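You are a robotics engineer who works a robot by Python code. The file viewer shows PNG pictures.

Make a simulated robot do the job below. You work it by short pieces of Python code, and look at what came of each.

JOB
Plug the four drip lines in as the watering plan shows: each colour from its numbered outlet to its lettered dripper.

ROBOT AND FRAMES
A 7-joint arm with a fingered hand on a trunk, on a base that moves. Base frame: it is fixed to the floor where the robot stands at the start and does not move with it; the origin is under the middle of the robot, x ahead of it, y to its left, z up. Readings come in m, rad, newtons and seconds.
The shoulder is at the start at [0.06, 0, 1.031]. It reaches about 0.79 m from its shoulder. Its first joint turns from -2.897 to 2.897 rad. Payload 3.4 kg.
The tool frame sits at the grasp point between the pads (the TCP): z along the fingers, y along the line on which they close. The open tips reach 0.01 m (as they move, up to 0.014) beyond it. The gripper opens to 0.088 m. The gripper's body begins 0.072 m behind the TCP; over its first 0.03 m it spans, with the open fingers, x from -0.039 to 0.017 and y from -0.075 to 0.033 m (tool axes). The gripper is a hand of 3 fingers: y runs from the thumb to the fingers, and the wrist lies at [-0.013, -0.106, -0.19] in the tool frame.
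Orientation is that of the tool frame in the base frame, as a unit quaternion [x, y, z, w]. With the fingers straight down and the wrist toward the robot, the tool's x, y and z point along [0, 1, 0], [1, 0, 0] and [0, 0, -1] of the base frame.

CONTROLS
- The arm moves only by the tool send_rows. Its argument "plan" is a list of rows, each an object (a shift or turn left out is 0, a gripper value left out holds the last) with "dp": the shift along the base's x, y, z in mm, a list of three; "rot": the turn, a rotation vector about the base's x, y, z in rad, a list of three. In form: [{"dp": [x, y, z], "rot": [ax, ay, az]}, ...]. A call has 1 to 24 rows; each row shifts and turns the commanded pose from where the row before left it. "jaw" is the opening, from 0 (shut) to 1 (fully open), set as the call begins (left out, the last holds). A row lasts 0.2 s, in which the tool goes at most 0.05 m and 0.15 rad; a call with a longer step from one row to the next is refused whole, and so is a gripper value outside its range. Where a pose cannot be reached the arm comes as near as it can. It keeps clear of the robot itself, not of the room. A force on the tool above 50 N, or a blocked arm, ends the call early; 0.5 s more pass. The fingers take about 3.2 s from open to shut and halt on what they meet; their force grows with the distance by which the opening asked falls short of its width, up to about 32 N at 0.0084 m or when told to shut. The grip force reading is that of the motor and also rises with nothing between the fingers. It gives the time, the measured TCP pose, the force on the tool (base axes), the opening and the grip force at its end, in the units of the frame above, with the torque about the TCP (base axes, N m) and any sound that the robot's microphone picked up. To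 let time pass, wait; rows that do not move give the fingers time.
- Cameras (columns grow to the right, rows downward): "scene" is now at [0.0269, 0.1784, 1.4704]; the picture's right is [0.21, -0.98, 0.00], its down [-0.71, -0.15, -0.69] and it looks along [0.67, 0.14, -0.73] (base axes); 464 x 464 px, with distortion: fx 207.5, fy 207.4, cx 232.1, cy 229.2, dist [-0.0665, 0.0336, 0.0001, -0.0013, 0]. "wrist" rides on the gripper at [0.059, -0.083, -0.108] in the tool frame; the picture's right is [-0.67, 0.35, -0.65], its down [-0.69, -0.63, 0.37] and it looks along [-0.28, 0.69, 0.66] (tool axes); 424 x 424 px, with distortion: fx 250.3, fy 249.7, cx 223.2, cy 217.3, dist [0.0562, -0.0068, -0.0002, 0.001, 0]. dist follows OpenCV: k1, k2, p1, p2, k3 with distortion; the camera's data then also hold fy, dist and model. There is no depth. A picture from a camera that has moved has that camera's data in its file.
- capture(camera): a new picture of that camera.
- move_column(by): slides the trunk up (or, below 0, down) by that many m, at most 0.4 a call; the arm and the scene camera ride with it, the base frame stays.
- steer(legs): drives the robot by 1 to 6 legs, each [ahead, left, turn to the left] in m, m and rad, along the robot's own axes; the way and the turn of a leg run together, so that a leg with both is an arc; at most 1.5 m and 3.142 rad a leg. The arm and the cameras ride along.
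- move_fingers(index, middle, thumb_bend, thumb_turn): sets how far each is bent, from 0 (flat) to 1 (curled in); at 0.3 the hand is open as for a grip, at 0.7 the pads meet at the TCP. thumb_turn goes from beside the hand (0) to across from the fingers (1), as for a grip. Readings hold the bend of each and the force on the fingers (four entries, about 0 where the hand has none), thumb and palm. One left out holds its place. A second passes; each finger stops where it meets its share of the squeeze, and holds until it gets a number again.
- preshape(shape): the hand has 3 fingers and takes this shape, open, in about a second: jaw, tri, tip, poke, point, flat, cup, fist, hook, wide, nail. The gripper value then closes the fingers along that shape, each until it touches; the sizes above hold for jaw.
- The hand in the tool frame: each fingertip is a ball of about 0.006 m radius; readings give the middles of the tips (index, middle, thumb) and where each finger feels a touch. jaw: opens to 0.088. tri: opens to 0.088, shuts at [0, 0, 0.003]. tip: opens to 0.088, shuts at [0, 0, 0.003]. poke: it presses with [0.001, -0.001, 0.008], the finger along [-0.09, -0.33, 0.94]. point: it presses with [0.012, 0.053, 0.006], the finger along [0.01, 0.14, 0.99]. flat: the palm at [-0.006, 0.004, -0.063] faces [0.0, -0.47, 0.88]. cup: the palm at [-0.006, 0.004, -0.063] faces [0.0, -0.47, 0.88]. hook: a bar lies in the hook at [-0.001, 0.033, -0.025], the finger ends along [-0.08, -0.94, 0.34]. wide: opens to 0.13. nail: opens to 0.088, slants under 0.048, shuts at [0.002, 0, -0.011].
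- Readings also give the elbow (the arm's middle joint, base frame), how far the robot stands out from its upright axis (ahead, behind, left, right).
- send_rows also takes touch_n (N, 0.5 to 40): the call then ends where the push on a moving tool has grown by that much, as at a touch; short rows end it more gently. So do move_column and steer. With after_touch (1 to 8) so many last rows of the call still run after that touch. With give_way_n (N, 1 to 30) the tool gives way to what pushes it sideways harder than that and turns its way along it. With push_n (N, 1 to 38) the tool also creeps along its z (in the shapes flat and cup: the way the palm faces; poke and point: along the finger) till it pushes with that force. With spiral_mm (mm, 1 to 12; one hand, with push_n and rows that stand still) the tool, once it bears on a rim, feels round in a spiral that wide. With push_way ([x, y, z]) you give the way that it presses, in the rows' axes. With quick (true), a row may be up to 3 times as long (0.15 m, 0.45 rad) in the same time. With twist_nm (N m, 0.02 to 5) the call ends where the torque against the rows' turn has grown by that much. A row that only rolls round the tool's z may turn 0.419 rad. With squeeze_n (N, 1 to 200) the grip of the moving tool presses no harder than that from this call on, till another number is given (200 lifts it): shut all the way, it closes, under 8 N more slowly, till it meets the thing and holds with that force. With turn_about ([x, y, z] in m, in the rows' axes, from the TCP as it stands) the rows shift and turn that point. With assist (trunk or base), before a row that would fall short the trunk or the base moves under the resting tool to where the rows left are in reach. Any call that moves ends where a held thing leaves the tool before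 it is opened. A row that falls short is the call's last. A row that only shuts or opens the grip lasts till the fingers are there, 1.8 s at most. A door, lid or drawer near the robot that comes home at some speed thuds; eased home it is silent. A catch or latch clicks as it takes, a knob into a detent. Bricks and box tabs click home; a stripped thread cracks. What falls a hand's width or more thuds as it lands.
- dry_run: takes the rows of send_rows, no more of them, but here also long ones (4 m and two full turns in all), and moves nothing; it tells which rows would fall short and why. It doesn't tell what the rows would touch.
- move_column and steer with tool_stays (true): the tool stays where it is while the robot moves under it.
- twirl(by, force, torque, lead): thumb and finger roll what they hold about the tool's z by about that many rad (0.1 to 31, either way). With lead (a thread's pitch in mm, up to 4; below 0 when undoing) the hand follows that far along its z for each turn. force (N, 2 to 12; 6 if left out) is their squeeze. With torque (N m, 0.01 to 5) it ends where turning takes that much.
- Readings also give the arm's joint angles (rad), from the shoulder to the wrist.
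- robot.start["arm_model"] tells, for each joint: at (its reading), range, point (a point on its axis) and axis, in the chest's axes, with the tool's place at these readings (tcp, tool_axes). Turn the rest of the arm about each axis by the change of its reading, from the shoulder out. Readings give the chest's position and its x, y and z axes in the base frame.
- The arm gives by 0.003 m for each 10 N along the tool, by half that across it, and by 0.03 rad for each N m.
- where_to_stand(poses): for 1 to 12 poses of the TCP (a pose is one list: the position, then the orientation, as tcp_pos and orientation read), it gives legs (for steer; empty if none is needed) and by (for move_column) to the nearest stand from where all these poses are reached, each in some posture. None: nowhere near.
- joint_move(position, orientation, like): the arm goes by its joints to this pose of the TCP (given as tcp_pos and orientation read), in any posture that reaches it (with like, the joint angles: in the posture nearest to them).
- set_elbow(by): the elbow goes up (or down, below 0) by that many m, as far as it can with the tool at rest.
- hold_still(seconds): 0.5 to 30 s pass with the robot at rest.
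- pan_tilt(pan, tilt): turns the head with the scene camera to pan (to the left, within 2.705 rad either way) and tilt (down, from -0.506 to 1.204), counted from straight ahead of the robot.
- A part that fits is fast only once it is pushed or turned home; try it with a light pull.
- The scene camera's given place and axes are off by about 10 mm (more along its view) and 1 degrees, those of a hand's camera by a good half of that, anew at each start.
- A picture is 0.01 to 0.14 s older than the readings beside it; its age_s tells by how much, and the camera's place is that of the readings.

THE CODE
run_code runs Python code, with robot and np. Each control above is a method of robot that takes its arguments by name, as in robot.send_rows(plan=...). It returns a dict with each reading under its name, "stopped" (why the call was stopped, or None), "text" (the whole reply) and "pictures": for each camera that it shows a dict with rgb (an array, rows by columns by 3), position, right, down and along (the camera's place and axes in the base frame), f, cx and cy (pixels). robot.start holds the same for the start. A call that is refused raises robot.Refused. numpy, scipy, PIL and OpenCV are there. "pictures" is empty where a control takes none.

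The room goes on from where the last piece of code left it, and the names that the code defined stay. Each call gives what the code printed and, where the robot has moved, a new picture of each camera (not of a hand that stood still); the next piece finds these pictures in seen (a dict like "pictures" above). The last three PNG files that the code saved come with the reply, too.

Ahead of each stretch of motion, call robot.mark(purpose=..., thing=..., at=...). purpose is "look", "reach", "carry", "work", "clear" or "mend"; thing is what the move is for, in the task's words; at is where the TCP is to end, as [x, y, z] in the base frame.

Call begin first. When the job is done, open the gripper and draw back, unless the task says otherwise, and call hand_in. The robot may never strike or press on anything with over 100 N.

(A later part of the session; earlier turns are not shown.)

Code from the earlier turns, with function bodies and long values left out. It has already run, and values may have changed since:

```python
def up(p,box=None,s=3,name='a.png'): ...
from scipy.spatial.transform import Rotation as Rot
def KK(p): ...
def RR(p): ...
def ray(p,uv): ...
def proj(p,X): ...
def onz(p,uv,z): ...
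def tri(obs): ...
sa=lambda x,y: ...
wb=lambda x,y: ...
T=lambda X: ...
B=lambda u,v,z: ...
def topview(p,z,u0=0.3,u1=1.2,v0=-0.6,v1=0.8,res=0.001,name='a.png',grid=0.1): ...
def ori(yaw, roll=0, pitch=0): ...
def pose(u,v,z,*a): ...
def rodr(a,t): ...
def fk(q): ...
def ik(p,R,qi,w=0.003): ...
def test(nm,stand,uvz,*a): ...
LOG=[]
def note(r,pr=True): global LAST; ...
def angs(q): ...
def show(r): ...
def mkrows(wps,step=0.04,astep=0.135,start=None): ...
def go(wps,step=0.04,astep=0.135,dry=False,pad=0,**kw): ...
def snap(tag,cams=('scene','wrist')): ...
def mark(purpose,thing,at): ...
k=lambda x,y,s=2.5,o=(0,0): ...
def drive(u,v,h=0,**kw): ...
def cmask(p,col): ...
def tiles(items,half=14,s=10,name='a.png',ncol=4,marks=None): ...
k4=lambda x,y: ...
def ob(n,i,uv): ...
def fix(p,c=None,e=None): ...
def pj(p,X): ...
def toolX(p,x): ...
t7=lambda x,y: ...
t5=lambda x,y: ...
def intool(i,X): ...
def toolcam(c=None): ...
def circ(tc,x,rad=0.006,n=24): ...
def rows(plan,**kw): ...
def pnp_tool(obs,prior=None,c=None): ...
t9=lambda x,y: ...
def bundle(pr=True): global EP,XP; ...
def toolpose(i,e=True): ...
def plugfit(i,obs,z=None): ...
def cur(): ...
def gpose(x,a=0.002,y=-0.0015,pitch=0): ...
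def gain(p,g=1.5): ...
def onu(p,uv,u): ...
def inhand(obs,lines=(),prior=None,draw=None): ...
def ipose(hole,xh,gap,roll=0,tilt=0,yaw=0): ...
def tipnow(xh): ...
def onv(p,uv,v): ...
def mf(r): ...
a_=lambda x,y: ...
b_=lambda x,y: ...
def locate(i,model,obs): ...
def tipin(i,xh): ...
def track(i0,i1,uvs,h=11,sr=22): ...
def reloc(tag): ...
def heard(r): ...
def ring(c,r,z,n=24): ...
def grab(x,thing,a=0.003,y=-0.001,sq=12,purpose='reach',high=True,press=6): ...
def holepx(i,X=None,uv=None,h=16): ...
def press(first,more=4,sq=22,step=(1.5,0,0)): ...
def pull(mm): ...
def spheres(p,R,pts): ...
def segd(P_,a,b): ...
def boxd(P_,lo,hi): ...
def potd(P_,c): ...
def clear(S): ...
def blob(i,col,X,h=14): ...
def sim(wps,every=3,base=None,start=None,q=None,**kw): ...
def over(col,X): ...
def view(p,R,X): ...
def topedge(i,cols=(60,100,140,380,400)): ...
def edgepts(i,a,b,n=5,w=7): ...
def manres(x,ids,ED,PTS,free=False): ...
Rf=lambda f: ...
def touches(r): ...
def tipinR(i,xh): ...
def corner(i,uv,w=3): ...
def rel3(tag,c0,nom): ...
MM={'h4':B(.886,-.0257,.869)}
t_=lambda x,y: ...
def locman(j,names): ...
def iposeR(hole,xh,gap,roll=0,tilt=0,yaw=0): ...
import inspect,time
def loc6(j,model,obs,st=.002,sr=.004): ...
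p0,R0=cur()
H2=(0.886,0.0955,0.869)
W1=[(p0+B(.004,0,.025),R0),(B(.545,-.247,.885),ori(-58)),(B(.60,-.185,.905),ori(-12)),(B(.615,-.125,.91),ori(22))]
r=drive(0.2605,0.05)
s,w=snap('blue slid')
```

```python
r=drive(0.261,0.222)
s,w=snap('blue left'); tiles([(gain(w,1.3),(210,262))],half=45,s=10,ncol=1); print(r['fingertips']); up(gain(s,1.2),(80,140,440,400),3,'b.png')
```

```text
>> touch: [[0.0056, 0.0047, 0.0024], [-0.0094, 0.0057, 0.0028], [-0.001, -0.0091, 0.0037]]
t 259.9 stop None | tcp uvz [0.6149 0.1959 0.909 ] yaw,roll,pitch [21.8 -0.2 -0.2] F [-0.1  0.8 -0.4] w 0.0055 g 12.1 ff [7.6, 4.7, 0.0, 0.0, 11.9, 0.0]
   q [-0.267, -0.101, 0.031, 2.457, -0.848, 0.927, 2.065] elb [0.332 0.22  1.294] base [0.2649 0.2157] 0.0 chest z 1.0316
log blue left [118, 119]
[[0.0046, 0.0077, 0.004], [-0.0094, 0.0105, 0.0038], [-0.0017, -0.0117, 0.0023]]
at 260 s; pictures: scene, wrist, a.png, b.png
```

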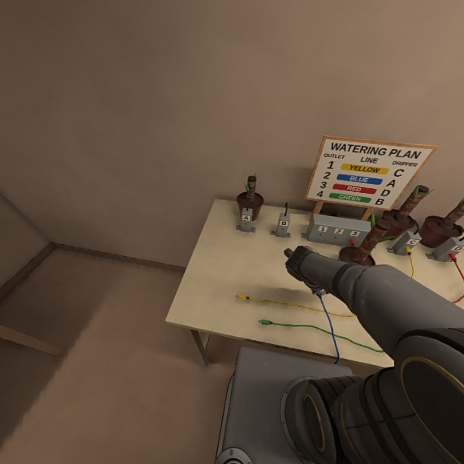

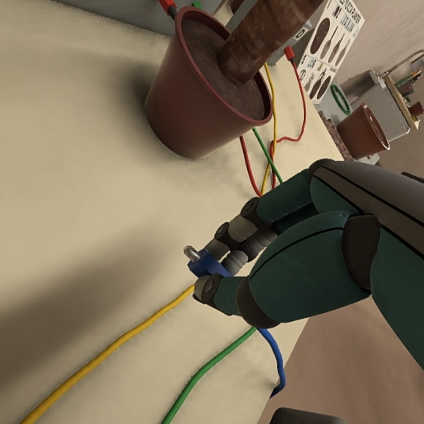

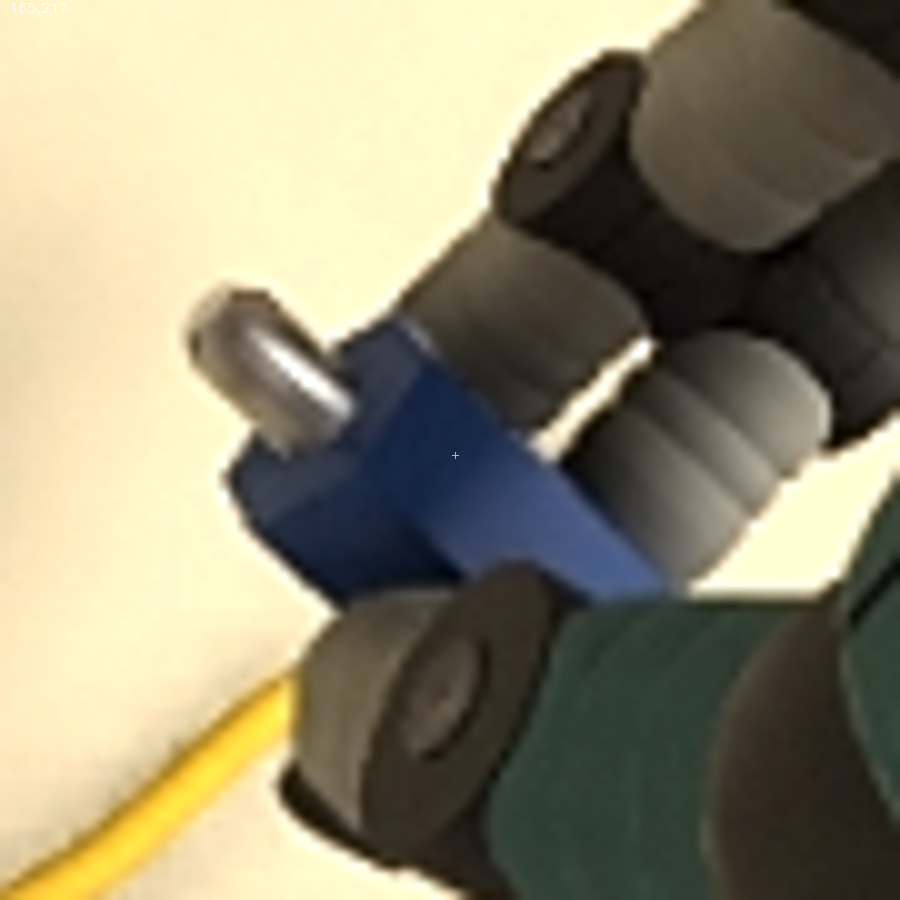

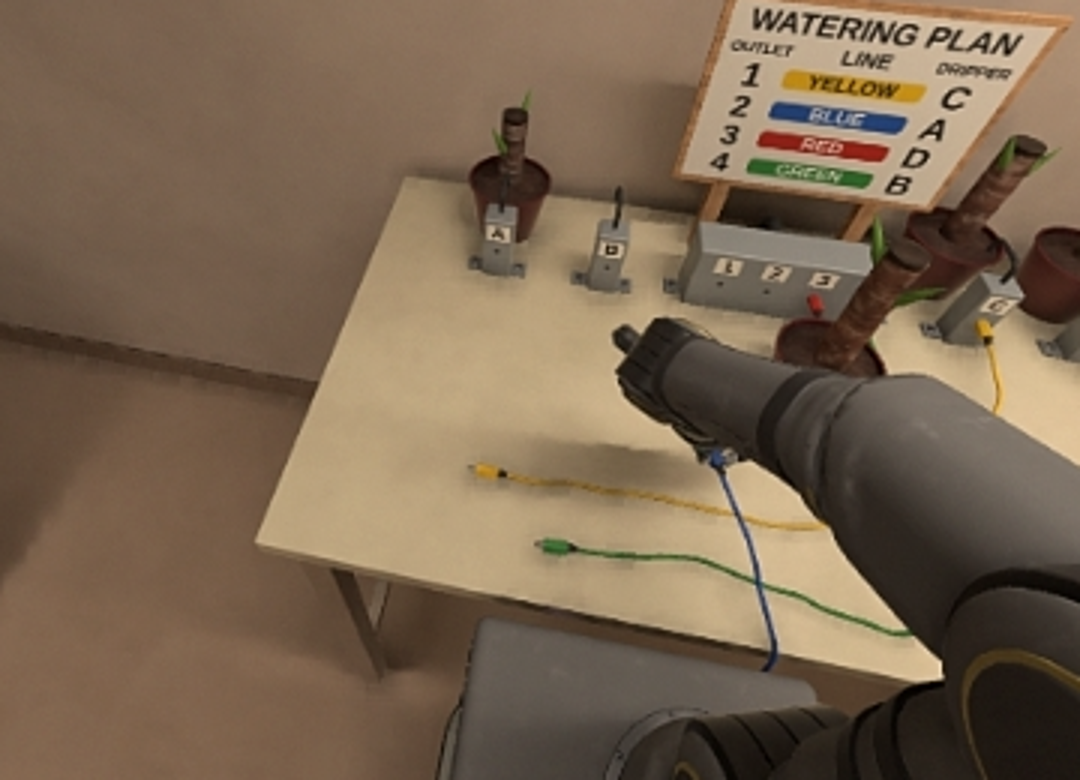

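```python
tiles([(gain(LOG[119],2.4),(210,262))],half=45,s=10,ncol=1)
o=(165,217)
xh=inhand({1:k(432,358,10,o),2:k(362,462,10,o),3:k(250,517,10,o),7:k(226,478,10,o),0:k(402,317,10,o),'t':k(208,305,10,o)},[((1,4),k(668,588,10,o)),((3,6),k(340,605,10,o))],{2:(0.003,0.0007)})
a,Ra=ipose(H2,xh,0.018,roll=0,tilt=2,yaw=0); print(T(a),angs(Ra.as_quat()))
W=[(B(.74,.19,.905),ori(5)),(B(.81,.15,.89),ori(-5)),(a,Ra)]
sim(W,step=0.02,astep=0.1); print(view(a,Ra,[H2]))
```

```text
centre [ 0.9 -2.3  3.2] rpy [-10.1   2.8   0.5] sd [0.3 0.5 0.6] [1.4 1.3 1. ] tip [20.7 -2.1  2.3] res [-0.1 -2.4 -1.2 -0.9 -0.2  1.5 -0.1 -0.2 -0.5 -1.8  3.8  1.9  0.2 -1.6  0.3]
[0.8474 0.0932 0.8715] [ 0.5  0.  -0.8]
0 [0.623 0.195 0.91 ] e0.000 [-0.27 -0.06  0.03  2.42 -0.84  0.94  2.07] elb [0.34 0.22 1.29] {}
3 [0.679 0.194 0.908] e0.000 [-0.24  0.17  0.01  2.15 -0.8   1.01  2.09] elb [0.4  0.23 1.28] {}
6 [0.735 0.19  0.905] e0.000 [-0.22  0.39 -0.01  1.84 -0.73  1.11  2.08] elb [0.45 0.24 1.26] {}
9 [0.786 0.17  0.897] e0.000 [-0.16  0.61 -0.03  1.54 -0.67  1.2   2.04] elb [0.5  0.24 1.23] {'pot': 21}
12 [0.825 0.133 0.884] e0.000 [-0.08  0.78 -0.05  1.29 -0.65  1.23  1.94] elb [0.53 0.23 1.19] {'stem': 39, 'pot': 4}
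15 [0.847 0.093 0.872] e0.000 [-0.    0.87 -0.05  1.17 -0.67  1.17  1.82] elb [0.54 0.21 1.17] {'stem': 37, 'pot': 11, 'man': 20}
{'stem': (36, 14), 'leaf': (68, 15), 'pot': (4, 12), 'man': (20, 15), 'sign': (53, 15), 'plants': (173, 9)}
[[162.0, 224.0]]
at 260 s; pictures: a.png
```

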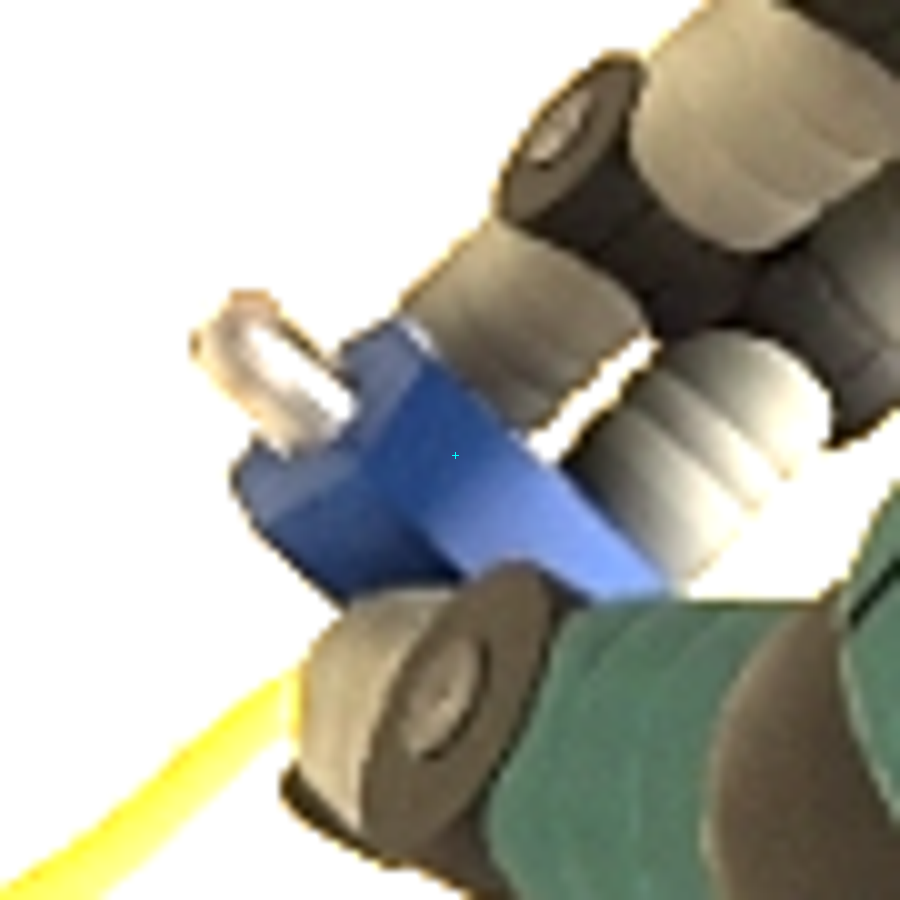

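```python
a,Ra=ipose(H2,xh,0.014,roll=0,tilt=3.5,yaw=0)
W=[(B(.74,.195,.905),ori(6)),(B(.815,.17,.89),ori(-4)),(B(.845,.13,.878),ori(-3)),(a,Ra)]
sim(W,step=0.02,astep=0.1,every=50)
r=go(W,step=0.02,astep=0.1,touch_n=3.5)
s,w=snap('before 2'); i=len(LOG)-1; tiles([(gain(w,1.5),(190,245))],half=50,s=9,ncol=1,marks=[pj(fix(w),B(*H2))]); print(r['fingertips'],T(cur()[0]),T(a)); up(gain(s,1.2),(80,140,440,400),3,'b.png')
```

```text
0 [0.623 0.195 0.91 ] e0.000 [-0.27 -0.06  0.03  2.42 -0.84  0.94  2.07] elb [0.34 0.22 1.29] {}
15 [0.851 0.093 0.871] e0.000 [-0.    0.87 -0.05  1.18 -0.68  1.15  1.84] elb [0.54 0.21 1.17] {'stem': 39, 'pot': 14, 'man': 18}
{'stem': (39, 15), 'leaf': (68, 15), 'pot': (14, 14), 'man': (18, 15), 'sign': (51, 13), 'plants': (156, 10)}
  >> touch: [[0.005, 0.0051, 0.0039], [-0.0092, 0.0048, 0.0019], [-0.0001, -0.009, 0.0046]]
  >> joints allow a turn about the tool's z of: [0.524, -2.967]
t 273.0 stop None | tcp uvz [0.8506 0.0944 0.8711] yaw,roll,pitch [ 0.6 -0.1  0.6] F [0.2 0.1 0.5] w 0.006 g 12.4 ff [7.9, 4.4, 0.0, 0.0, 12.4, 0.0]
   q [-0.019, 0.869, -0.079, 1.185, -0.654, 1.141, 1.829] elb [0.544 0.217 1.175] base [0.2649 0.2155] 0.0 chest z 1.0312
log before 2 [120, 121]
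[[0.0046, 0.0077, 0.004], [-0.0084, 0.0085, 0.0028], [-0.0006, -0.013, 0.0032]] [0.8512 0.0936 0.87  ] [0.8513 0.0932 0.871 ]
at 274 s; pictures: scene, wrist, a.png, b.png
```

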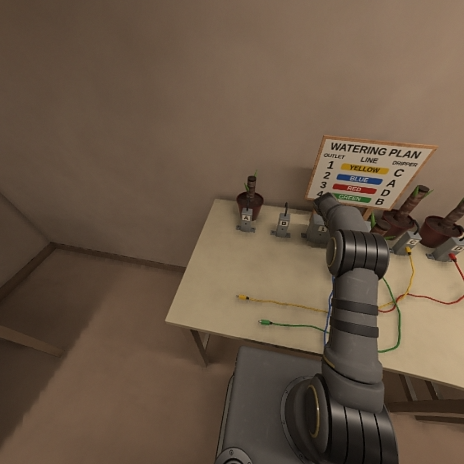

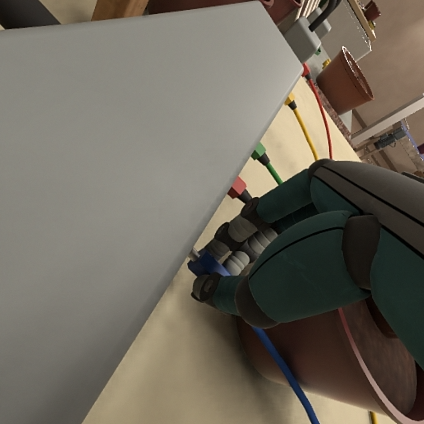

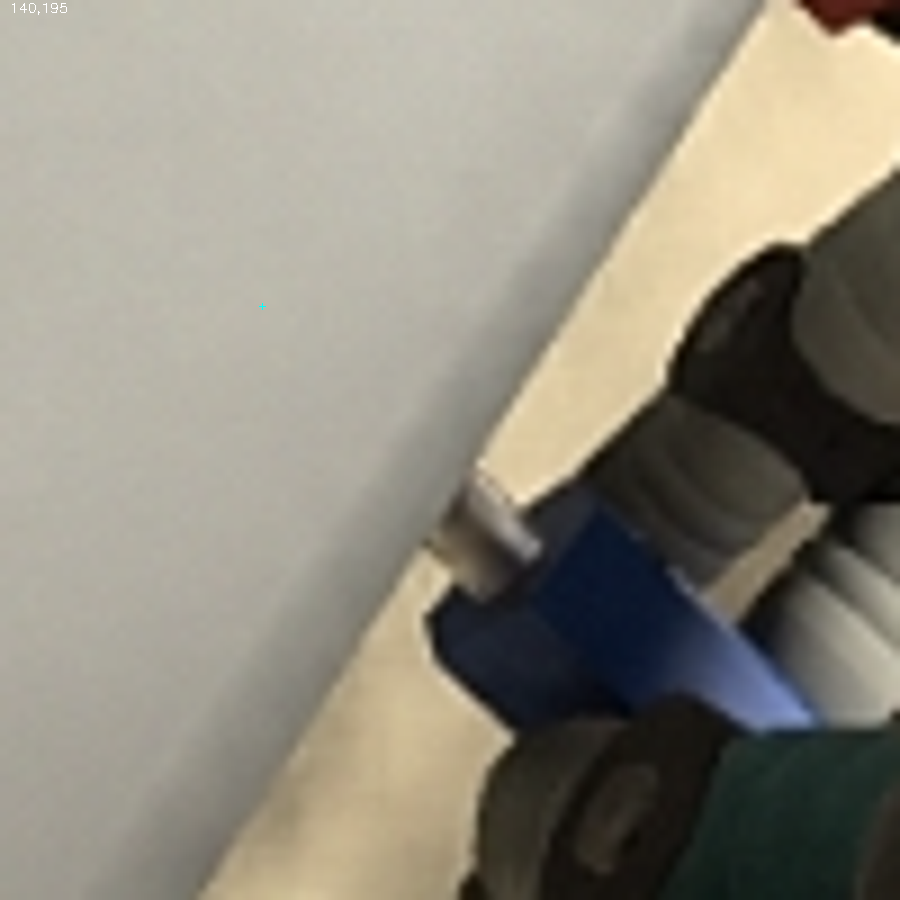

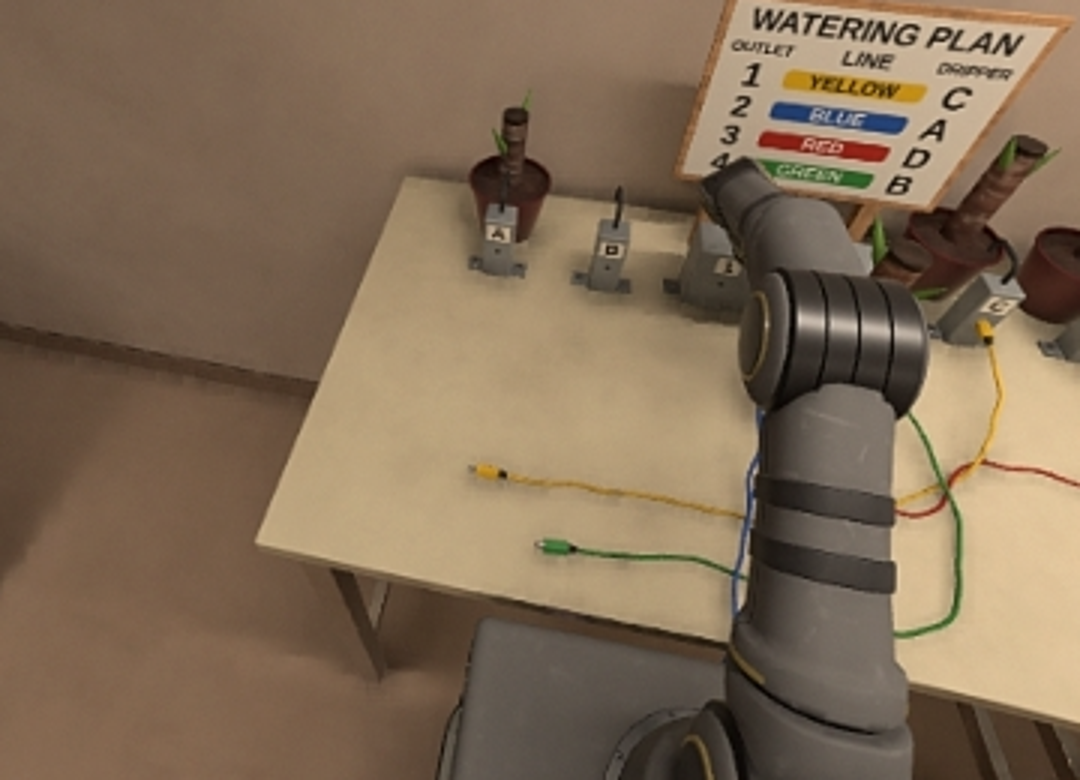

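```python
p=fix(LOG[121])
pts=np.array([B(.852,.035,.869),B(.852,-.0257,.869),B(.947,-.066,.925),B(.886,-.066,.925)])
print(pj(p,pts))
tiles([(gain(p,1.6),(243,192)),(gain(p,1.6),(264,157)),(gain(p,1.3),(258,18)),(gain(p,1.3),(300,68)),(gain(p,2.2),(207,265)),(gain(LOG[119],2.2),(207,265))],half=20,s=8,ncol=3,marks=[pj(p,pts)]*6)
# holes seen from the scene camera and earlier wrist pictures
for j in (102,103,104,105,106,107,100,101):
    q=fix(LOG[j]); 
    try: print(j,[T(onz(q,holepx(j,MM[n],h=6),.869)) for n in ('h1','h2')])
    except Exception as e: print(j,e)
for j in (109,112,114,116,118):
    q=fix(LOG[j]); 
    try: print(j,[T(onu(q,holepx(j,MM[n],h=3),.887)) for n in ('h1','h2')])
    except Exception as e: print(j,e)
print({n:T(v) for n,v in XP.items() if n[0]=='h'})
print([(j,LOG[j]['tag']) for j in range(54,99) if LOG[j]['cam']=='wrist'])
```

```text
[[246.8157 205.0506]
 [266.9012 164.2169]
 [258.3849  -3.7885]
 [307.1031  70.41  ]]
hole px 102 [290.875 153.375] pred [290.6796 152.716 ] area 8
hole px 102 [276.8 181.2] pred [276.938  180.5714] area 10
102 [array([0.8866, 0.1556, 0.869 ]), array([0.8862, 0.0946, 0.869 ])]
hole px 103 [291.3333 153.8333] pred [291.8401 153.7979] area 6
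hole px 103 [278.7846 184.3385] pred [278.4779 182.2487] area 65
103 [array([0.8854, 0.1547, 0.869 ]), array([0.8873, 0.0939, 0.869 ])]
hole px 104 [295.    155.875] pred [296.6933 155.3715] area 8
hole px 104 [285.4545 185.1818] pred [284.6628 184.189 ] area 11
104 [array([0.8841, 0.1511, 0.869 ]), array([0.8873, 0.0958, 0.869 ])]
hole px 105 [293.2222 153.6667] pred [292.7984 153.1757] area 9
hole px 105 [280.1887 183.7358] pred [279.9576 181.3522] area 53
105 [array([0.8868, 0.1564, 0.869 ]), array([0.8874, 0.0934, 0.869 ])]
hole px 106 [293.625 154.25 ] pred [294.0255 154.3323] area 8
hole px 106 [279.641  184.9487] pred [281.5192 182.817 ] area 39
106 [array([0.8854, 0.1551, 0.869 ]), array([0.885 , 0.0901, 0.869 ])]
hole px 107 [293. 155.] pred [294.3954 153.6885] area 7
hole px 107 [286.  183.5] pred [281.918  182.0844] area 8
107 [array([0.885 , 0.1507, 0.869 ]), array([0.8913, 0.1011, 0.869 ])]
hole px 100 [296.7778 158.3333] pred [296.7127 157.899 ] area 9
hole px 100 [286.0833 188.5833] pred [284.422  187.0621] area 12
100 [array([0.8863, 0.1555, 0.869 ]), array([0.8884, 0.0963, 0.869 ])]
hole px 101 [295.2222 155.6667] pred [294.6954 154.4599] area 9
hole px 101 [285.2609 183.6957] pred [281.9804 183.3034] area 23
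101 [array([0.8873, 0.1555, 0.869 ]), array([0.8897, 0.1004, 0.869 ])]
hole px 109 [241. 223.] pred [240.4423 223.4468] area 1
hole px 109 [255.5 225. ] pred [255.0426 225.5613] area 2
109 [array([0.887 , 0.1539, 0.871 ]), array([0.887 , 0.094 , 0.8716])]
hole px 112 [241.5 223. ] pred [240.4772 223.4329] area 2
hole px 112 [255.5 225. ] pred [255.0757 225.5499] area 2
112 [array([0.887 , 0.152 , 0.8713]), array([0.887 , 0.0941, 0.8715])]
hole px 114 [277. 228.] pred [276.2771 228.4439] area 1
hole px 114 [291.5 230. ] pred [291.3583 230.6248] area 2
114 [array([0.887 , 0.1535, 0.8711]), array([0.887 , 0.0955, 0.8716])]
hole px 116 [276.5 228. ] pred [276.2407 228.4213] area 2
hole px 116 [291.5 230. ] pred [291.3207 230.6013] area 2
116 [array([0.887 , 0.1553, 0.8706]), array([0.887 , 0.0953, 0.8715])]
hole px 118 [319.5 234. ] pred [319.2384 234.8834] area 2
hole px 118 [335. 237.] pred [334.7626 237.12  ] area 1
118 [array([0.887 , 0.1561, 0.8731]), array([0.887 , 0.0944, 0.8689])]
{'holeA': array([0.8876, 0.4532, 0.8707]), 'holeB': array([0.8869, 0.3029, 0.8706]), 'h1': array([0.886 , 0.1531, 0.8707]), 'h2': array([0.8866, 0.0914, 0.8706]), 'hC': array([ 0.8882, -0.1778,  0.8708]), 'h4': array([ 0.8843, -0.027 ,  0.8707]), 'hD': array([ 0.8839, -0.3262,  0.8708])}
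[(55, 'before C'), (56, 'at C'), (57, 'C touch'), (58, 'C push'), (59, 'C push'), (60, 'C unload'), (61, 'C pull'), (62, 'C back'), (63, 'at C 2'), (64, 'at C 3'), (65, 'yR down'), (66, 'closed yellow line, right plug'), (67, 'before C 2'), (68, 'at C 4'), (69, 'C touch'), (70, 'pressed'), (72, 'C look'), (74, 'over r'), (75, 'closed red line, left plug'), (77, 'before 3'), (78, 'before 3b'), (79, 'at 3'), (80, '3 touch'), (81, '3 spiral'), (82, '3 back'), (83, 'over rL rev'), (84, 'at rL rev'), (85, 'closed rL rev'), (86, 'rL lifted'), (87, 'at 3 rev'), (88, '3 touch'), (89, '3 push'), (90, 'pressed'), (92, '3 look'), (94, 'over g'), (95, 'closed green line, right plug'), (96, 'closed gR 2'), (98, 'before 4')]
at 274 s; pictures: a.png
```

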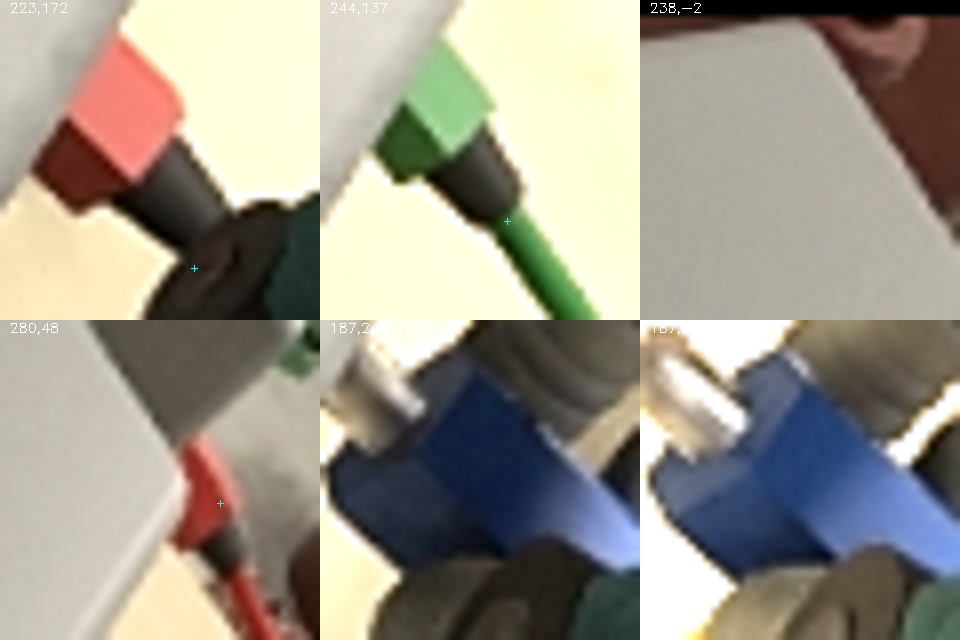

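```python
print(T(onz(p,(266.4,162.1),.869)),T(onz(p,(248.1,200.5),.869)))
print('rear faces',T(onz(p,k(450-320,143,8,(244,137)),.869)),T(onz(p,k(138,160,8,(223,172)),.869)))
q=fix(LOG[107]); print(T(onz(q,k(734-540,208,6,(163,213)),.869)))
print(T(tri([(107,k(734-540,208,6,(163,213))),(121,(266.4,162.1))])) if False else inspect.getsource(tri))
o=(187,245)
xh=inhand({1:k(473-320,372-320,8,o),2:k(420-320,455-320,8,o),3:k(335-320,500-320,8,o),7:k(324-320,468-320,8,o),0:k(462-320,352-320,8,o),'t':k(208,305,10,(165,217))-np.array([1.5,1.5])},[((1,4),k(640-320,518-320,8,o)),((3,6),k(402-320,570-320,8,o))],{2:(0.003,0.0005),1:(-0.0022,0.0007)})
print(T(tipin(121,xh)))
tiles([(gain(LOG[j],1.2),pj(fix(LOG[j]),B(.888,-.065,.925))[0]) for j in (77,78,79,80,81,82,121)],half=20,s=6,ncol=4)
```

```text
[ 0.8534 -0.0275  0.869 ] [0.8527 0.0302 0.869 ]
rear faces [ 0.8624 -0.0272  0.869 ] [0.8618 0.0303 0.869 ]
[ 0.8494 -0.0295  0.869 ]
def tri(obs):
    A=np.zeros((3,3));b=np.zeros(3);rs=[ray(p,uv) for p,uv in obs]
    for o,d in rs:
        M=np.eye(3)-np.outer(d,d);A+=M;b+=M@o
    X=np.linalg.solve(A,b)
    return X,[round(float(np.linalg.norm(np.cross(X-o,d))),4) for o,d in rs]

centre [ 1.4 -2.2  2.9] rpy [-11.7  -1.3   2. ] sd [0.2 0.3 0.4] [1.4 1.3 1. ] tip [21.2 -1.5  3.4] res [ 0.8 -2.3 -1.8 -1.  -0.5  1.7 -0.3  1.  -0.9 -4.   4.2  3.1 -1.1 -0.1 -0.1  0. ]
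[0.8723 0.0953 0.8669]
at 274 s; pictures: a.png
```

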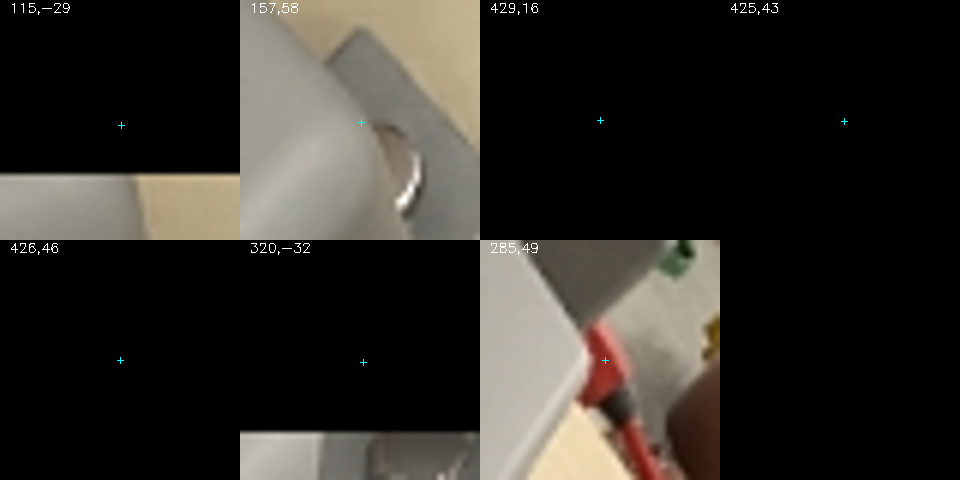

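```python
mark('work','blue line plug into outlet 2',B(.873,.093,.871))
r=rows([(4,-.8,.7,0,-.025,0),(4,-.6,.6,0,-.025,0),(2.5,0,0)]+[(1.5,0,0)]*7,touch_n=4)
print(T(np.array(r['contact_force'])),T(np.array(r['wrist_torque'])),r['fingertips'],T(cur()[0]),T(tipnow(xh)))
w,=snap('touch 2',('wrist',)); up(gain(w,1.5),(160,120,360,340),4,'b.png')
```

```text
>> touch: [[0.0051, 0.0049, 0.0033], [-0.0098, 0.0052, 0.0011], [0.0001, -0.0088, 0.004]]
  >> stopped in row 9: the force on the tool changed by as much as was asked; the commanded pose now lies on the row's line, as far along as the tool got
t 275.8 stop stopped in row 9: the force on the tool changed by as much as was asked; the commanded pose now lies on the row's line, as far along as the tool got | tcp uvz [0.8682 0.0927 0.8711] yaw,roll,pitch [ 0.6 -0.2  3.5] F [-2.   1.6  0.7] w 0.006 g 12.0 ff [7.2, 4.8, 0.1, 0.1, 13.2, 0.0]
   q [-0.017, 0.909, -0.084, 1.117, -0.653, 1.121, 1.841] elb [0.548 0.217 1.163] base [0.2649 0.2154] 0.0 chest z 1.0312
Traceback (most recent call last):
  File "code131", line 3, in <module>
    print(T(np.array(r['contact_force'])),T(np.array(r['wrist_torque'])),r['fingertips'],T(cur()[0]),T(tipnow(xh)))
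                                                                                                     ~^^^^^^^^^^^^
  File "code3", line 3, in <lambda>
    T=lambda X:np.array([np.dot(X,U),np.dot(X,V),X[2]])
                                                 ~^^^
IndexError: tuple index out of range
at 276 s; pictures: scene, wrist
```

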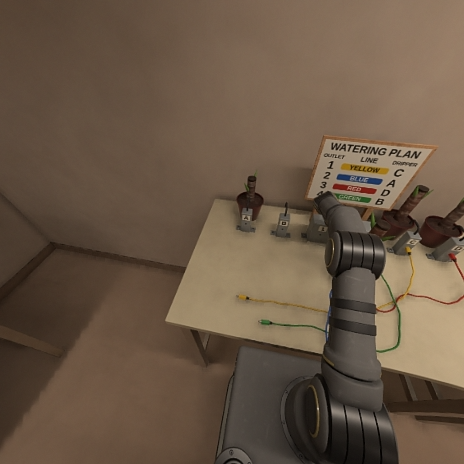

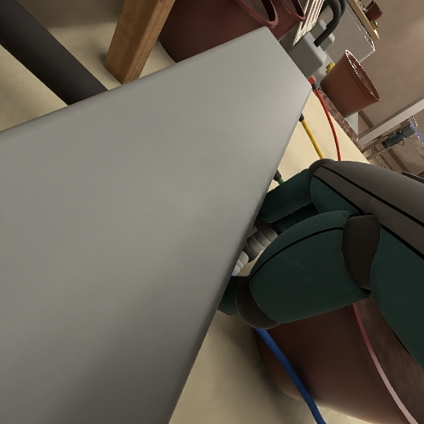

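```python
print(T(np.array(r['contact_force'])),T(np.array(r['wrist_torque'])),r['fingertips'],T(cur()[0]))
r=rows([(1,0.3,-.4,0,-.05,0),(1,0,-.4,0,-.05,0)])
print(T(np.array(r['contact_force'])),T(np.array(r['wrist_torque'])),r['fingertips'],T(cur()[0]))
r=rows([(0,0,0)]*3,jaw=0,squeeze_n=25)
print(mf(r),T(np.array(r['wrist_torque'])),r['fingertips'],T(cur()[0]))
```

```text
[-2.0261  1.5827  0.7   ] [ 0.0033  0.0314 -0.01  ] [[0.0046, 0.0077, 0.004], [-0.0097, 0.0088, 0.003], [-0.0003, -0.0116, 0.0025]] [0.8669 0.0913 0.8698]
  >> touch: [[0.0056, 0.0047, 0.003], [-0.0088, 0.0044, 0.0032], [0.0, -0.0089, 0.0038]]
t 277.6 stop None | tcp uvz [0.8674 0.0934 0.8705] yaw,roll,pitch [0.4 0.  9. ] F [-6.2  0.6 -0.5] w 0.0057 g 12.2 ff [8.9, 4.0, 0.1, 0.0, 12.8, 0.0]
   q [-0.037, 0.841, -0.112, 1.253, -0.681, 0.99, 1.953] elb [0.542 0.22  1.177] base [0.2649 0.2154] 0.0 chest z 1.0317
[-6.1982  0.6268 -0.5   ] [-0.0149  0.0397  0.01  ] [[0.0061, 0.0073, 0.0047], [-0.0085, 0.0088, 0.0034], [-0.0003, -0.0116, 0.0025]] [0.8681 0.0922 0.8692]
  >> mean force: [-4.42, -2.78, -0.43]
  >> touch: [[0.0045, 0.0051, 0.003], [-0.01, 0.0043, 0.002], [-0.0003, -0.0079, 0.0034]]
t 278.3 stop None | tcp uvz [0.868  0.0944 0.87  ] yaw,roll,pitch [ 0.4 -0.   9.2] F [-5.   0.5 -0.1] w 0.0049 g 25.0 ff [15.8, 7.3, 0.1, 0.1, 23.9, 0.1]
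   q [-0.038, 0.841, -0.112, 1.253, -0.681, 0.99, 1.955] elb [0.542 0.22  1.177] base [0.2649 0.2155] 0.0 chest z 1.0317
[-5.1749 -0.6967 -0.43  ] [ 0.0314 -0.0033  0.04  ] [[0.0042, 0.008, 0.0046], [-0.0093, 0.008, 0.0031], [0.0004, -0.0113, 0.002]] [0.8676 0.0927 0.8688]
at 278 s; pictures: scene, wrist
```

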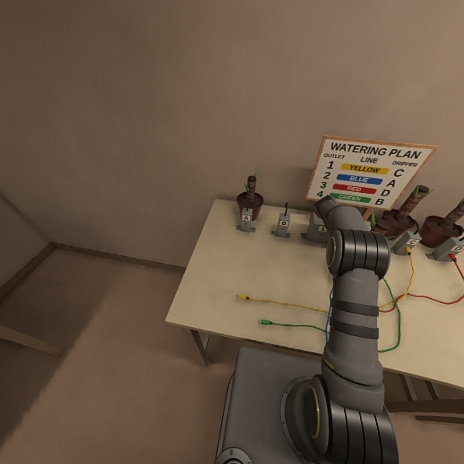

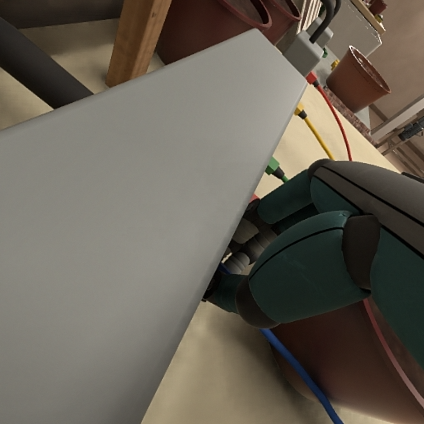

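```python
r=press([(2,0,0)]*3+[(1.5,0,0)]*2,more=2,sq=25)
```

```text
>> touch: [[0.0034, 0.0043, 0.0029], [-0.0096, 0.005, 0.0018], [-0.0033, -0.0083, 0.0026]]
t 279.6 stop None | tcp uvz [0.872  0.0919 0.87  ] yaw,roll,pitch [0.2 0.1 8.8] F [-16.9   0.9   0.2] w 0.0037 g 24.8 ff [14.4, 8.4, 0.0, 0.0, 25.5, 0.0]
   q [-0.031, 0.869, -0.108, 1.204, -0.672, 1.011, 1.934] elb [0.543 0.219 1.175] base [0.2648 0.2155] 0.0 chest z 1.0309
   total 9.0 M [0.03 0.04 0.  ] [[0.0044, 0.007, 0.0043], [-0.0094, 0.0094, 0.0037], [-0.0024, -0.0122, 0.0023]] [0.8716 0.0909 0.8694]
  >> touch: [[0.0043, 0.0037, 0.0027], [-0.0099, 0.0063, 0.0029], [-0.006, -0.0083, 0.002]]
t 280.5 stop None | tcp uvz [0.8746 0.0913 0.8702] yaw,roll,pitch [ 0.1 -0.1  8.9] F [-17.9  -2.2   0.6] w 0.0037 g 24.9 ff [16.0, 9.0, 0.0, 0.0, 26.4, 0.0]
   q [-0.03, 0.885, -0.106, 1.18, -0.668, 1.023, 1.929] elb [0.546 0.22  1.169] base [0.2649 0.2154] 0.0 chest z 1.0309
   total 12.0 M [ 0.06  0.05 -0.09] [[0.0038, 0.0073, 0.003], [-0.0093, 0.0099, 0.0037], [-0.0064, -0.0112, 0.0018]] [0.874  0.0902 0.8684]
  >> touch: [[0.0035, 0.0045, 0.0029], [-0.0102, 0.006, 0.0024], [-0.0086, -0.0069, 0.0014]]
t 281.4 stop None | tcp uvz [0.8764 0.0923 0.8696] yaw,roll,pitch [-0.1 -0.   8.7] F [-21.7  -1.6   0.4] w 0.0037 g 24.6 ff [16.9, 8.9, 0.0, 0.0, 26.4, 0.0]
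   q [-0.026, 0.899, -0.105, 1.154, -0.663, 1.033, 1.922] elb [0.547 0.218 1.166] base [0.2649 0.2154] 0.0 chest z 1.0309
   total 15.0 M [ 0.04  0.06 -0.15] [[0.0038, 0.0073, 0.003], [-0.0094, 0.0105, 0.0046], [-0.0084, -0.0096, 0.0007]] [0.8769 0.0896 0.8694]
log pressed [122]
at 281 s; pictures: scene, wrist, b.png
```

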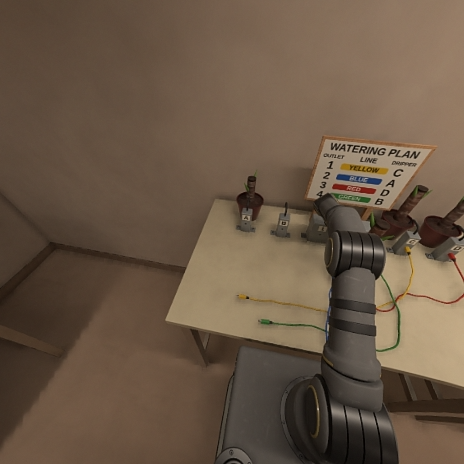

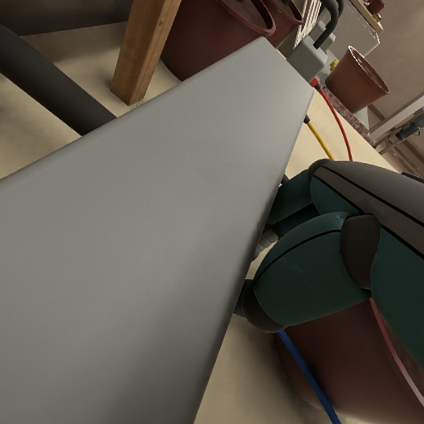

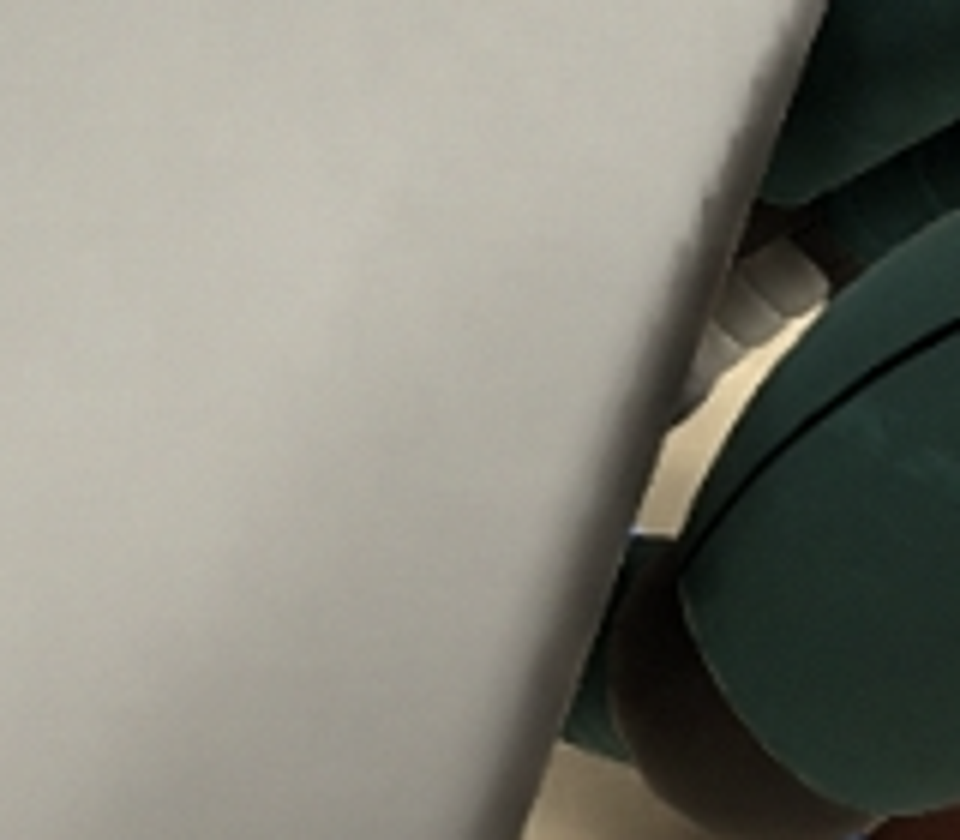

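```python
mark('mend','blue line plug into outlet 2 (slid in the fingers)',B(0.866,0.093,0.870))
r=rows([(-3,0,0),(-3,0,0),(-2.5,0,0)]+[(0,0,0)]*4)
print(mf(r),T(np.array(r['wrist_torque'])),r['fingertips'],T(cur()[0]))
w,=snap('unloaded 2',('wrist',)); up(gain(w,1.5),(160,140,340,360),4,'b.png')
```

```text
  >> mean force: [-4.37, -5.07, 0.07]
  >> touch: [[0.0054, 0.0035, 0.0036], [-0.009, 0.0055, 0.0027], [-0.0063, -0.007, 0.0016]]
t 282.8 stop None | tcp uvz [0.8754 0.0918 0.8681] yaw,roll,pitch [ 0.2 -0.1  9. ] F [-5.  -2.6 -0.1] w 0.0037 g 24.6 ff [16.5, 9.9, 0.1, 0.0, 24.8, 0.0]
   q [-0.033, 0.871, -0.112, 1.203, -0.67, 1.007, 1.939] elb [0.543 0.22  1.172] base [0.265  0.2155] 0.0 chest z 1.0305
[-6.079  -2.8013  0.07  ] [ 0.0348  0.0281 -0.11  ] [[0.0045, 0.0069, 0.0036], [-0.0094, 0.0105, 0.0046], [-0.0074, -0.0094, 0.0006]] [0.8739 0.0898 0.8693]
log unloaded 2 [123]
at 283 s; pictures: scene, wrist, b.png
```

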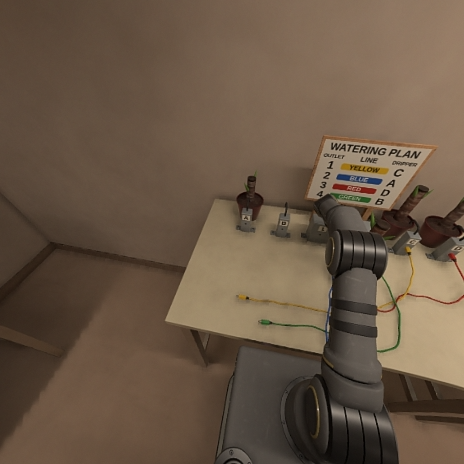

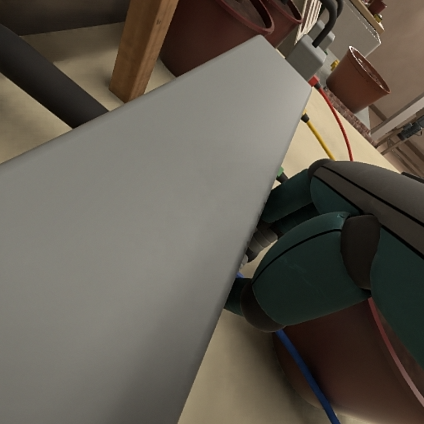

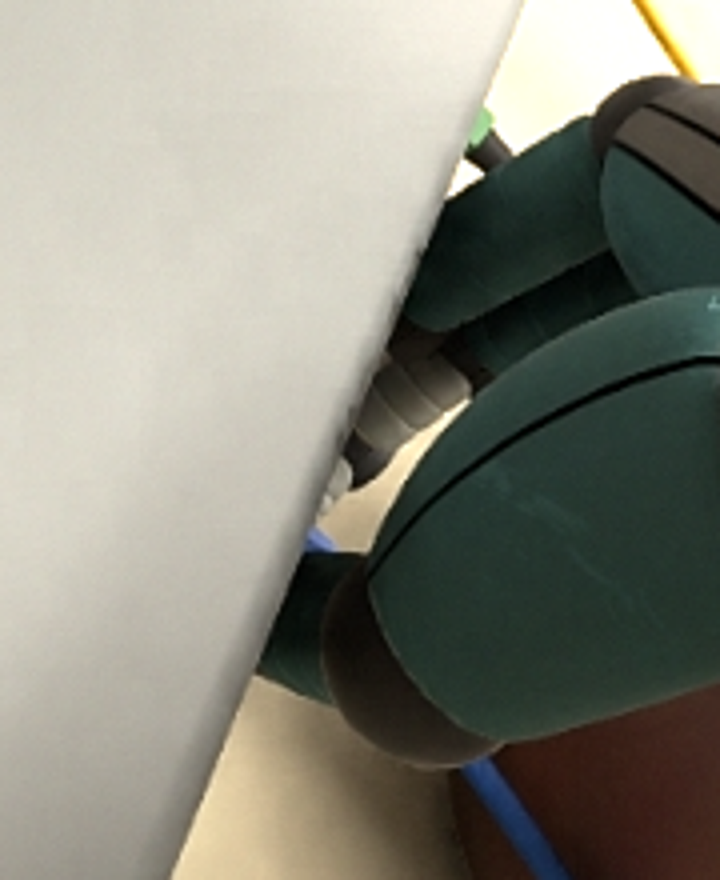

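```python
r=rows([(-1,0.5,0.5),(0,1,1)]+[(0,0,0)]*2,jaw=0.25)
print(mf(r),r['fingertips'],T(cur()[0]))
r=rows([(-4,0.8,0.5),(-4,0.8,0.5),(-2.5,0,0)])
w,=snap('loosened 2',('wrist',)); up(gain(w,1.8),(160,180,310,360),5,'b.png'); print(T(cur()[0]))
```

```text
>> mean force: [-0.66, -0.34, -0.13]
t 285.4 stop None | tcp uvz [0.8742 0.095  0.8712] yaw,roll,pitch [0.4 0.1 9.3] F [ 0.2 -0.7  0.2] w 0.0205 g 0.1 ff [0.1, 0.0, 0.0, 0.1, 0.0, 0.0]
   q [-0.04, 0.86, -0.113, 1.216, -0.672, 1.002, 1.943] elb [0.542 0.221 1.176] base [0.2649 0.2154] 0.0 chest z 1.0304
[-0.7416 -0.0357 -0.13  ] [[0.0057, 0.016, 0.0037], [-0.0095, 0.017, 0.0025], [-0.0013, -0.0188, 0.0029]] [0.8748 0.0946 0.8694]
t 286.5 stop None | tcp uvz [0.8648 0.0962 0.8738] yaw,roll,pitch [0.5 0.1 9.3] F [-0.6  0.2 -0.9] w 0.0207 g 0.2 ff [0.1, 0.1, 0.0, 0.0, 0.0, 0.0]
   q [-0.052, 0.813, -0.122, 1.295, -0.682, 0.979, 1.965] elb [0.535 0.225 1.188] base [0.2649 0.2154] 0.0 chest z 1.0304
log loosened 2 [124]
[0.863  0.0943 0.8715]
at 286 s; pictures: scene, wrist, b.png
```

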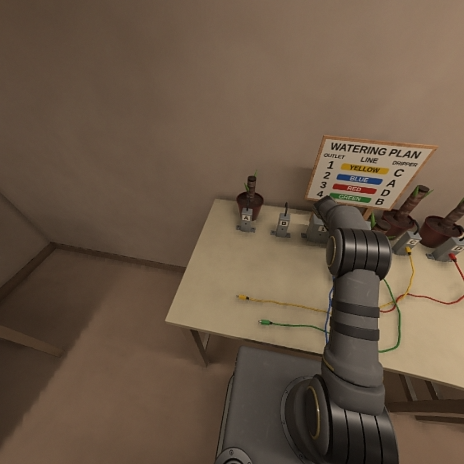

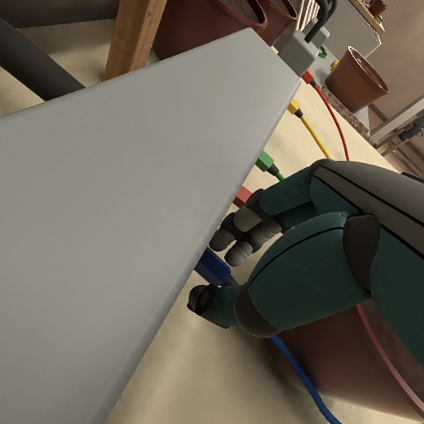

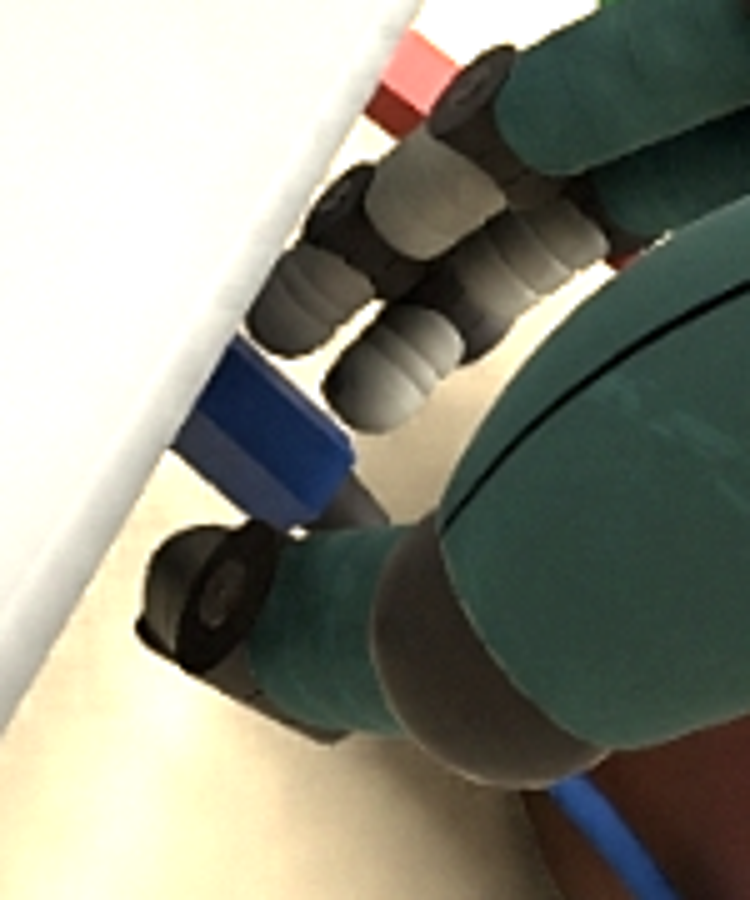

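```python
tiles([(gain(LOG[124],2.4),(217,267))],half=32,s=14,ncol=1,marks=[[]])
```

```text
at 286 s; pictures: a.png
```

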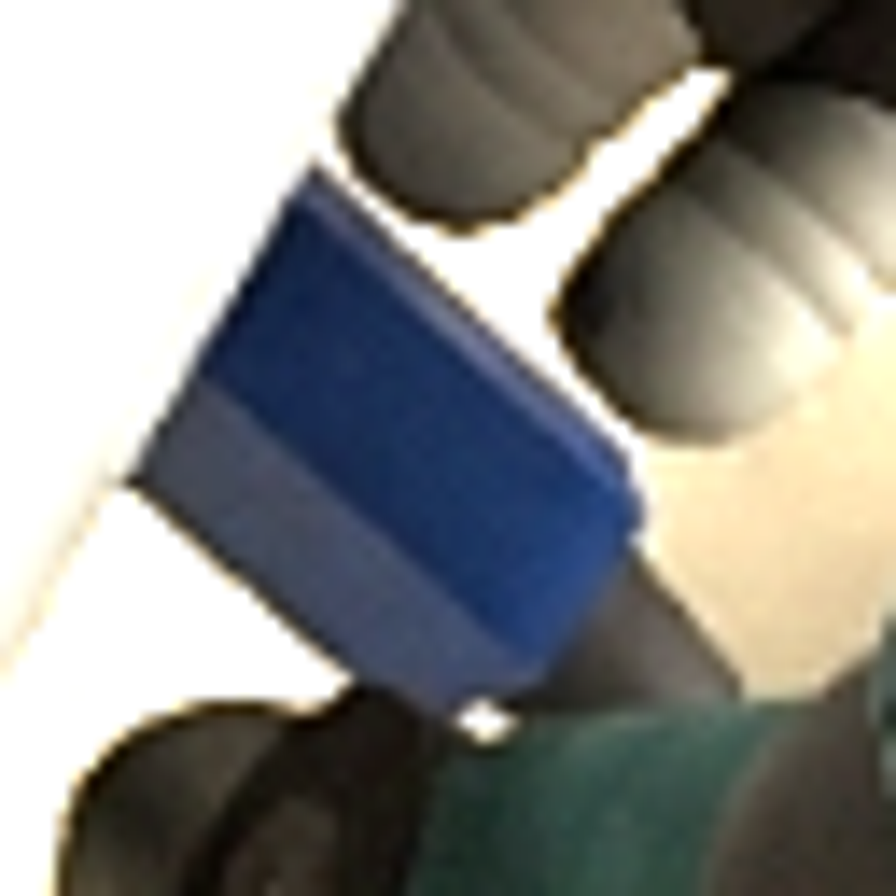

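```python
o=(185,235); K=lambda x,y:k(x,y,14,o)
x2=inhand({4:K(642,512),5:K(536,682),6:K(446,722),8:K(622,452)},[((1,4),K(300,196)),((2,5),K(202,378)),((3,6),K(128,484)),((0,8),K(316,162))],None)
p0,R0=toolpose(124,False)
print(T(tipin(124,x2)),T(p0+R0.apply(x2[:3])),T((R0*Rot.from_euler('xyz',x2[3:])).apply([1,0,0])))
x3=inhand({4:K(642,512),5:K(536,682),6:K(446,722),8:K(622,452)},[((1,4),K(300,196)),((2,5),K(202,378)),((3,6),K(128,484)),((0,8),K(316,162))],{2:(.0045,.0005),4:(-.09,.02)})
print(T(tipin(124,x3)),T(p0+R0.apply(x3[:3])),T((R0*Rot.from_euler('xyz',x3[3:])).apply([1,0,0])))
```

```text
centre [2.9 4.3 9. ] rpy [-21.7  -4.4   1.6] sd [0.9 1.  1.4] [1.1 2.2 1.6] tip [22.6  4.8 10.5] res [ 0.9  0.9  1.2 -1.6 -2.9  1.9  0.9 -1.4 -2.   1.1  0.8 -0. ]
[0.887  0.0896 0.8648] [0.8673 0.09   0.8631] [ 0.9962 -0.021   0.0846]
centre [5.3 1.4 5.1] rpy [-21.1  -5.2   2. ] sd [0.3 0.4 0.5] [1.1 1.  0.9] tip [25.   2.1  6.9] res [ 1.4  0.1  1.2 -1.5 -3.4  2.9  1.4 -2.  -0.8  0.8 -1.1  1.   1.1 -0. ]
[0.8888 0.0924 0.8688] [0.869  0.0929 0.8674] [ 0.9971 -0.0285  0.0708]
at 286 s; pictures: none, as the robot has not moved
```

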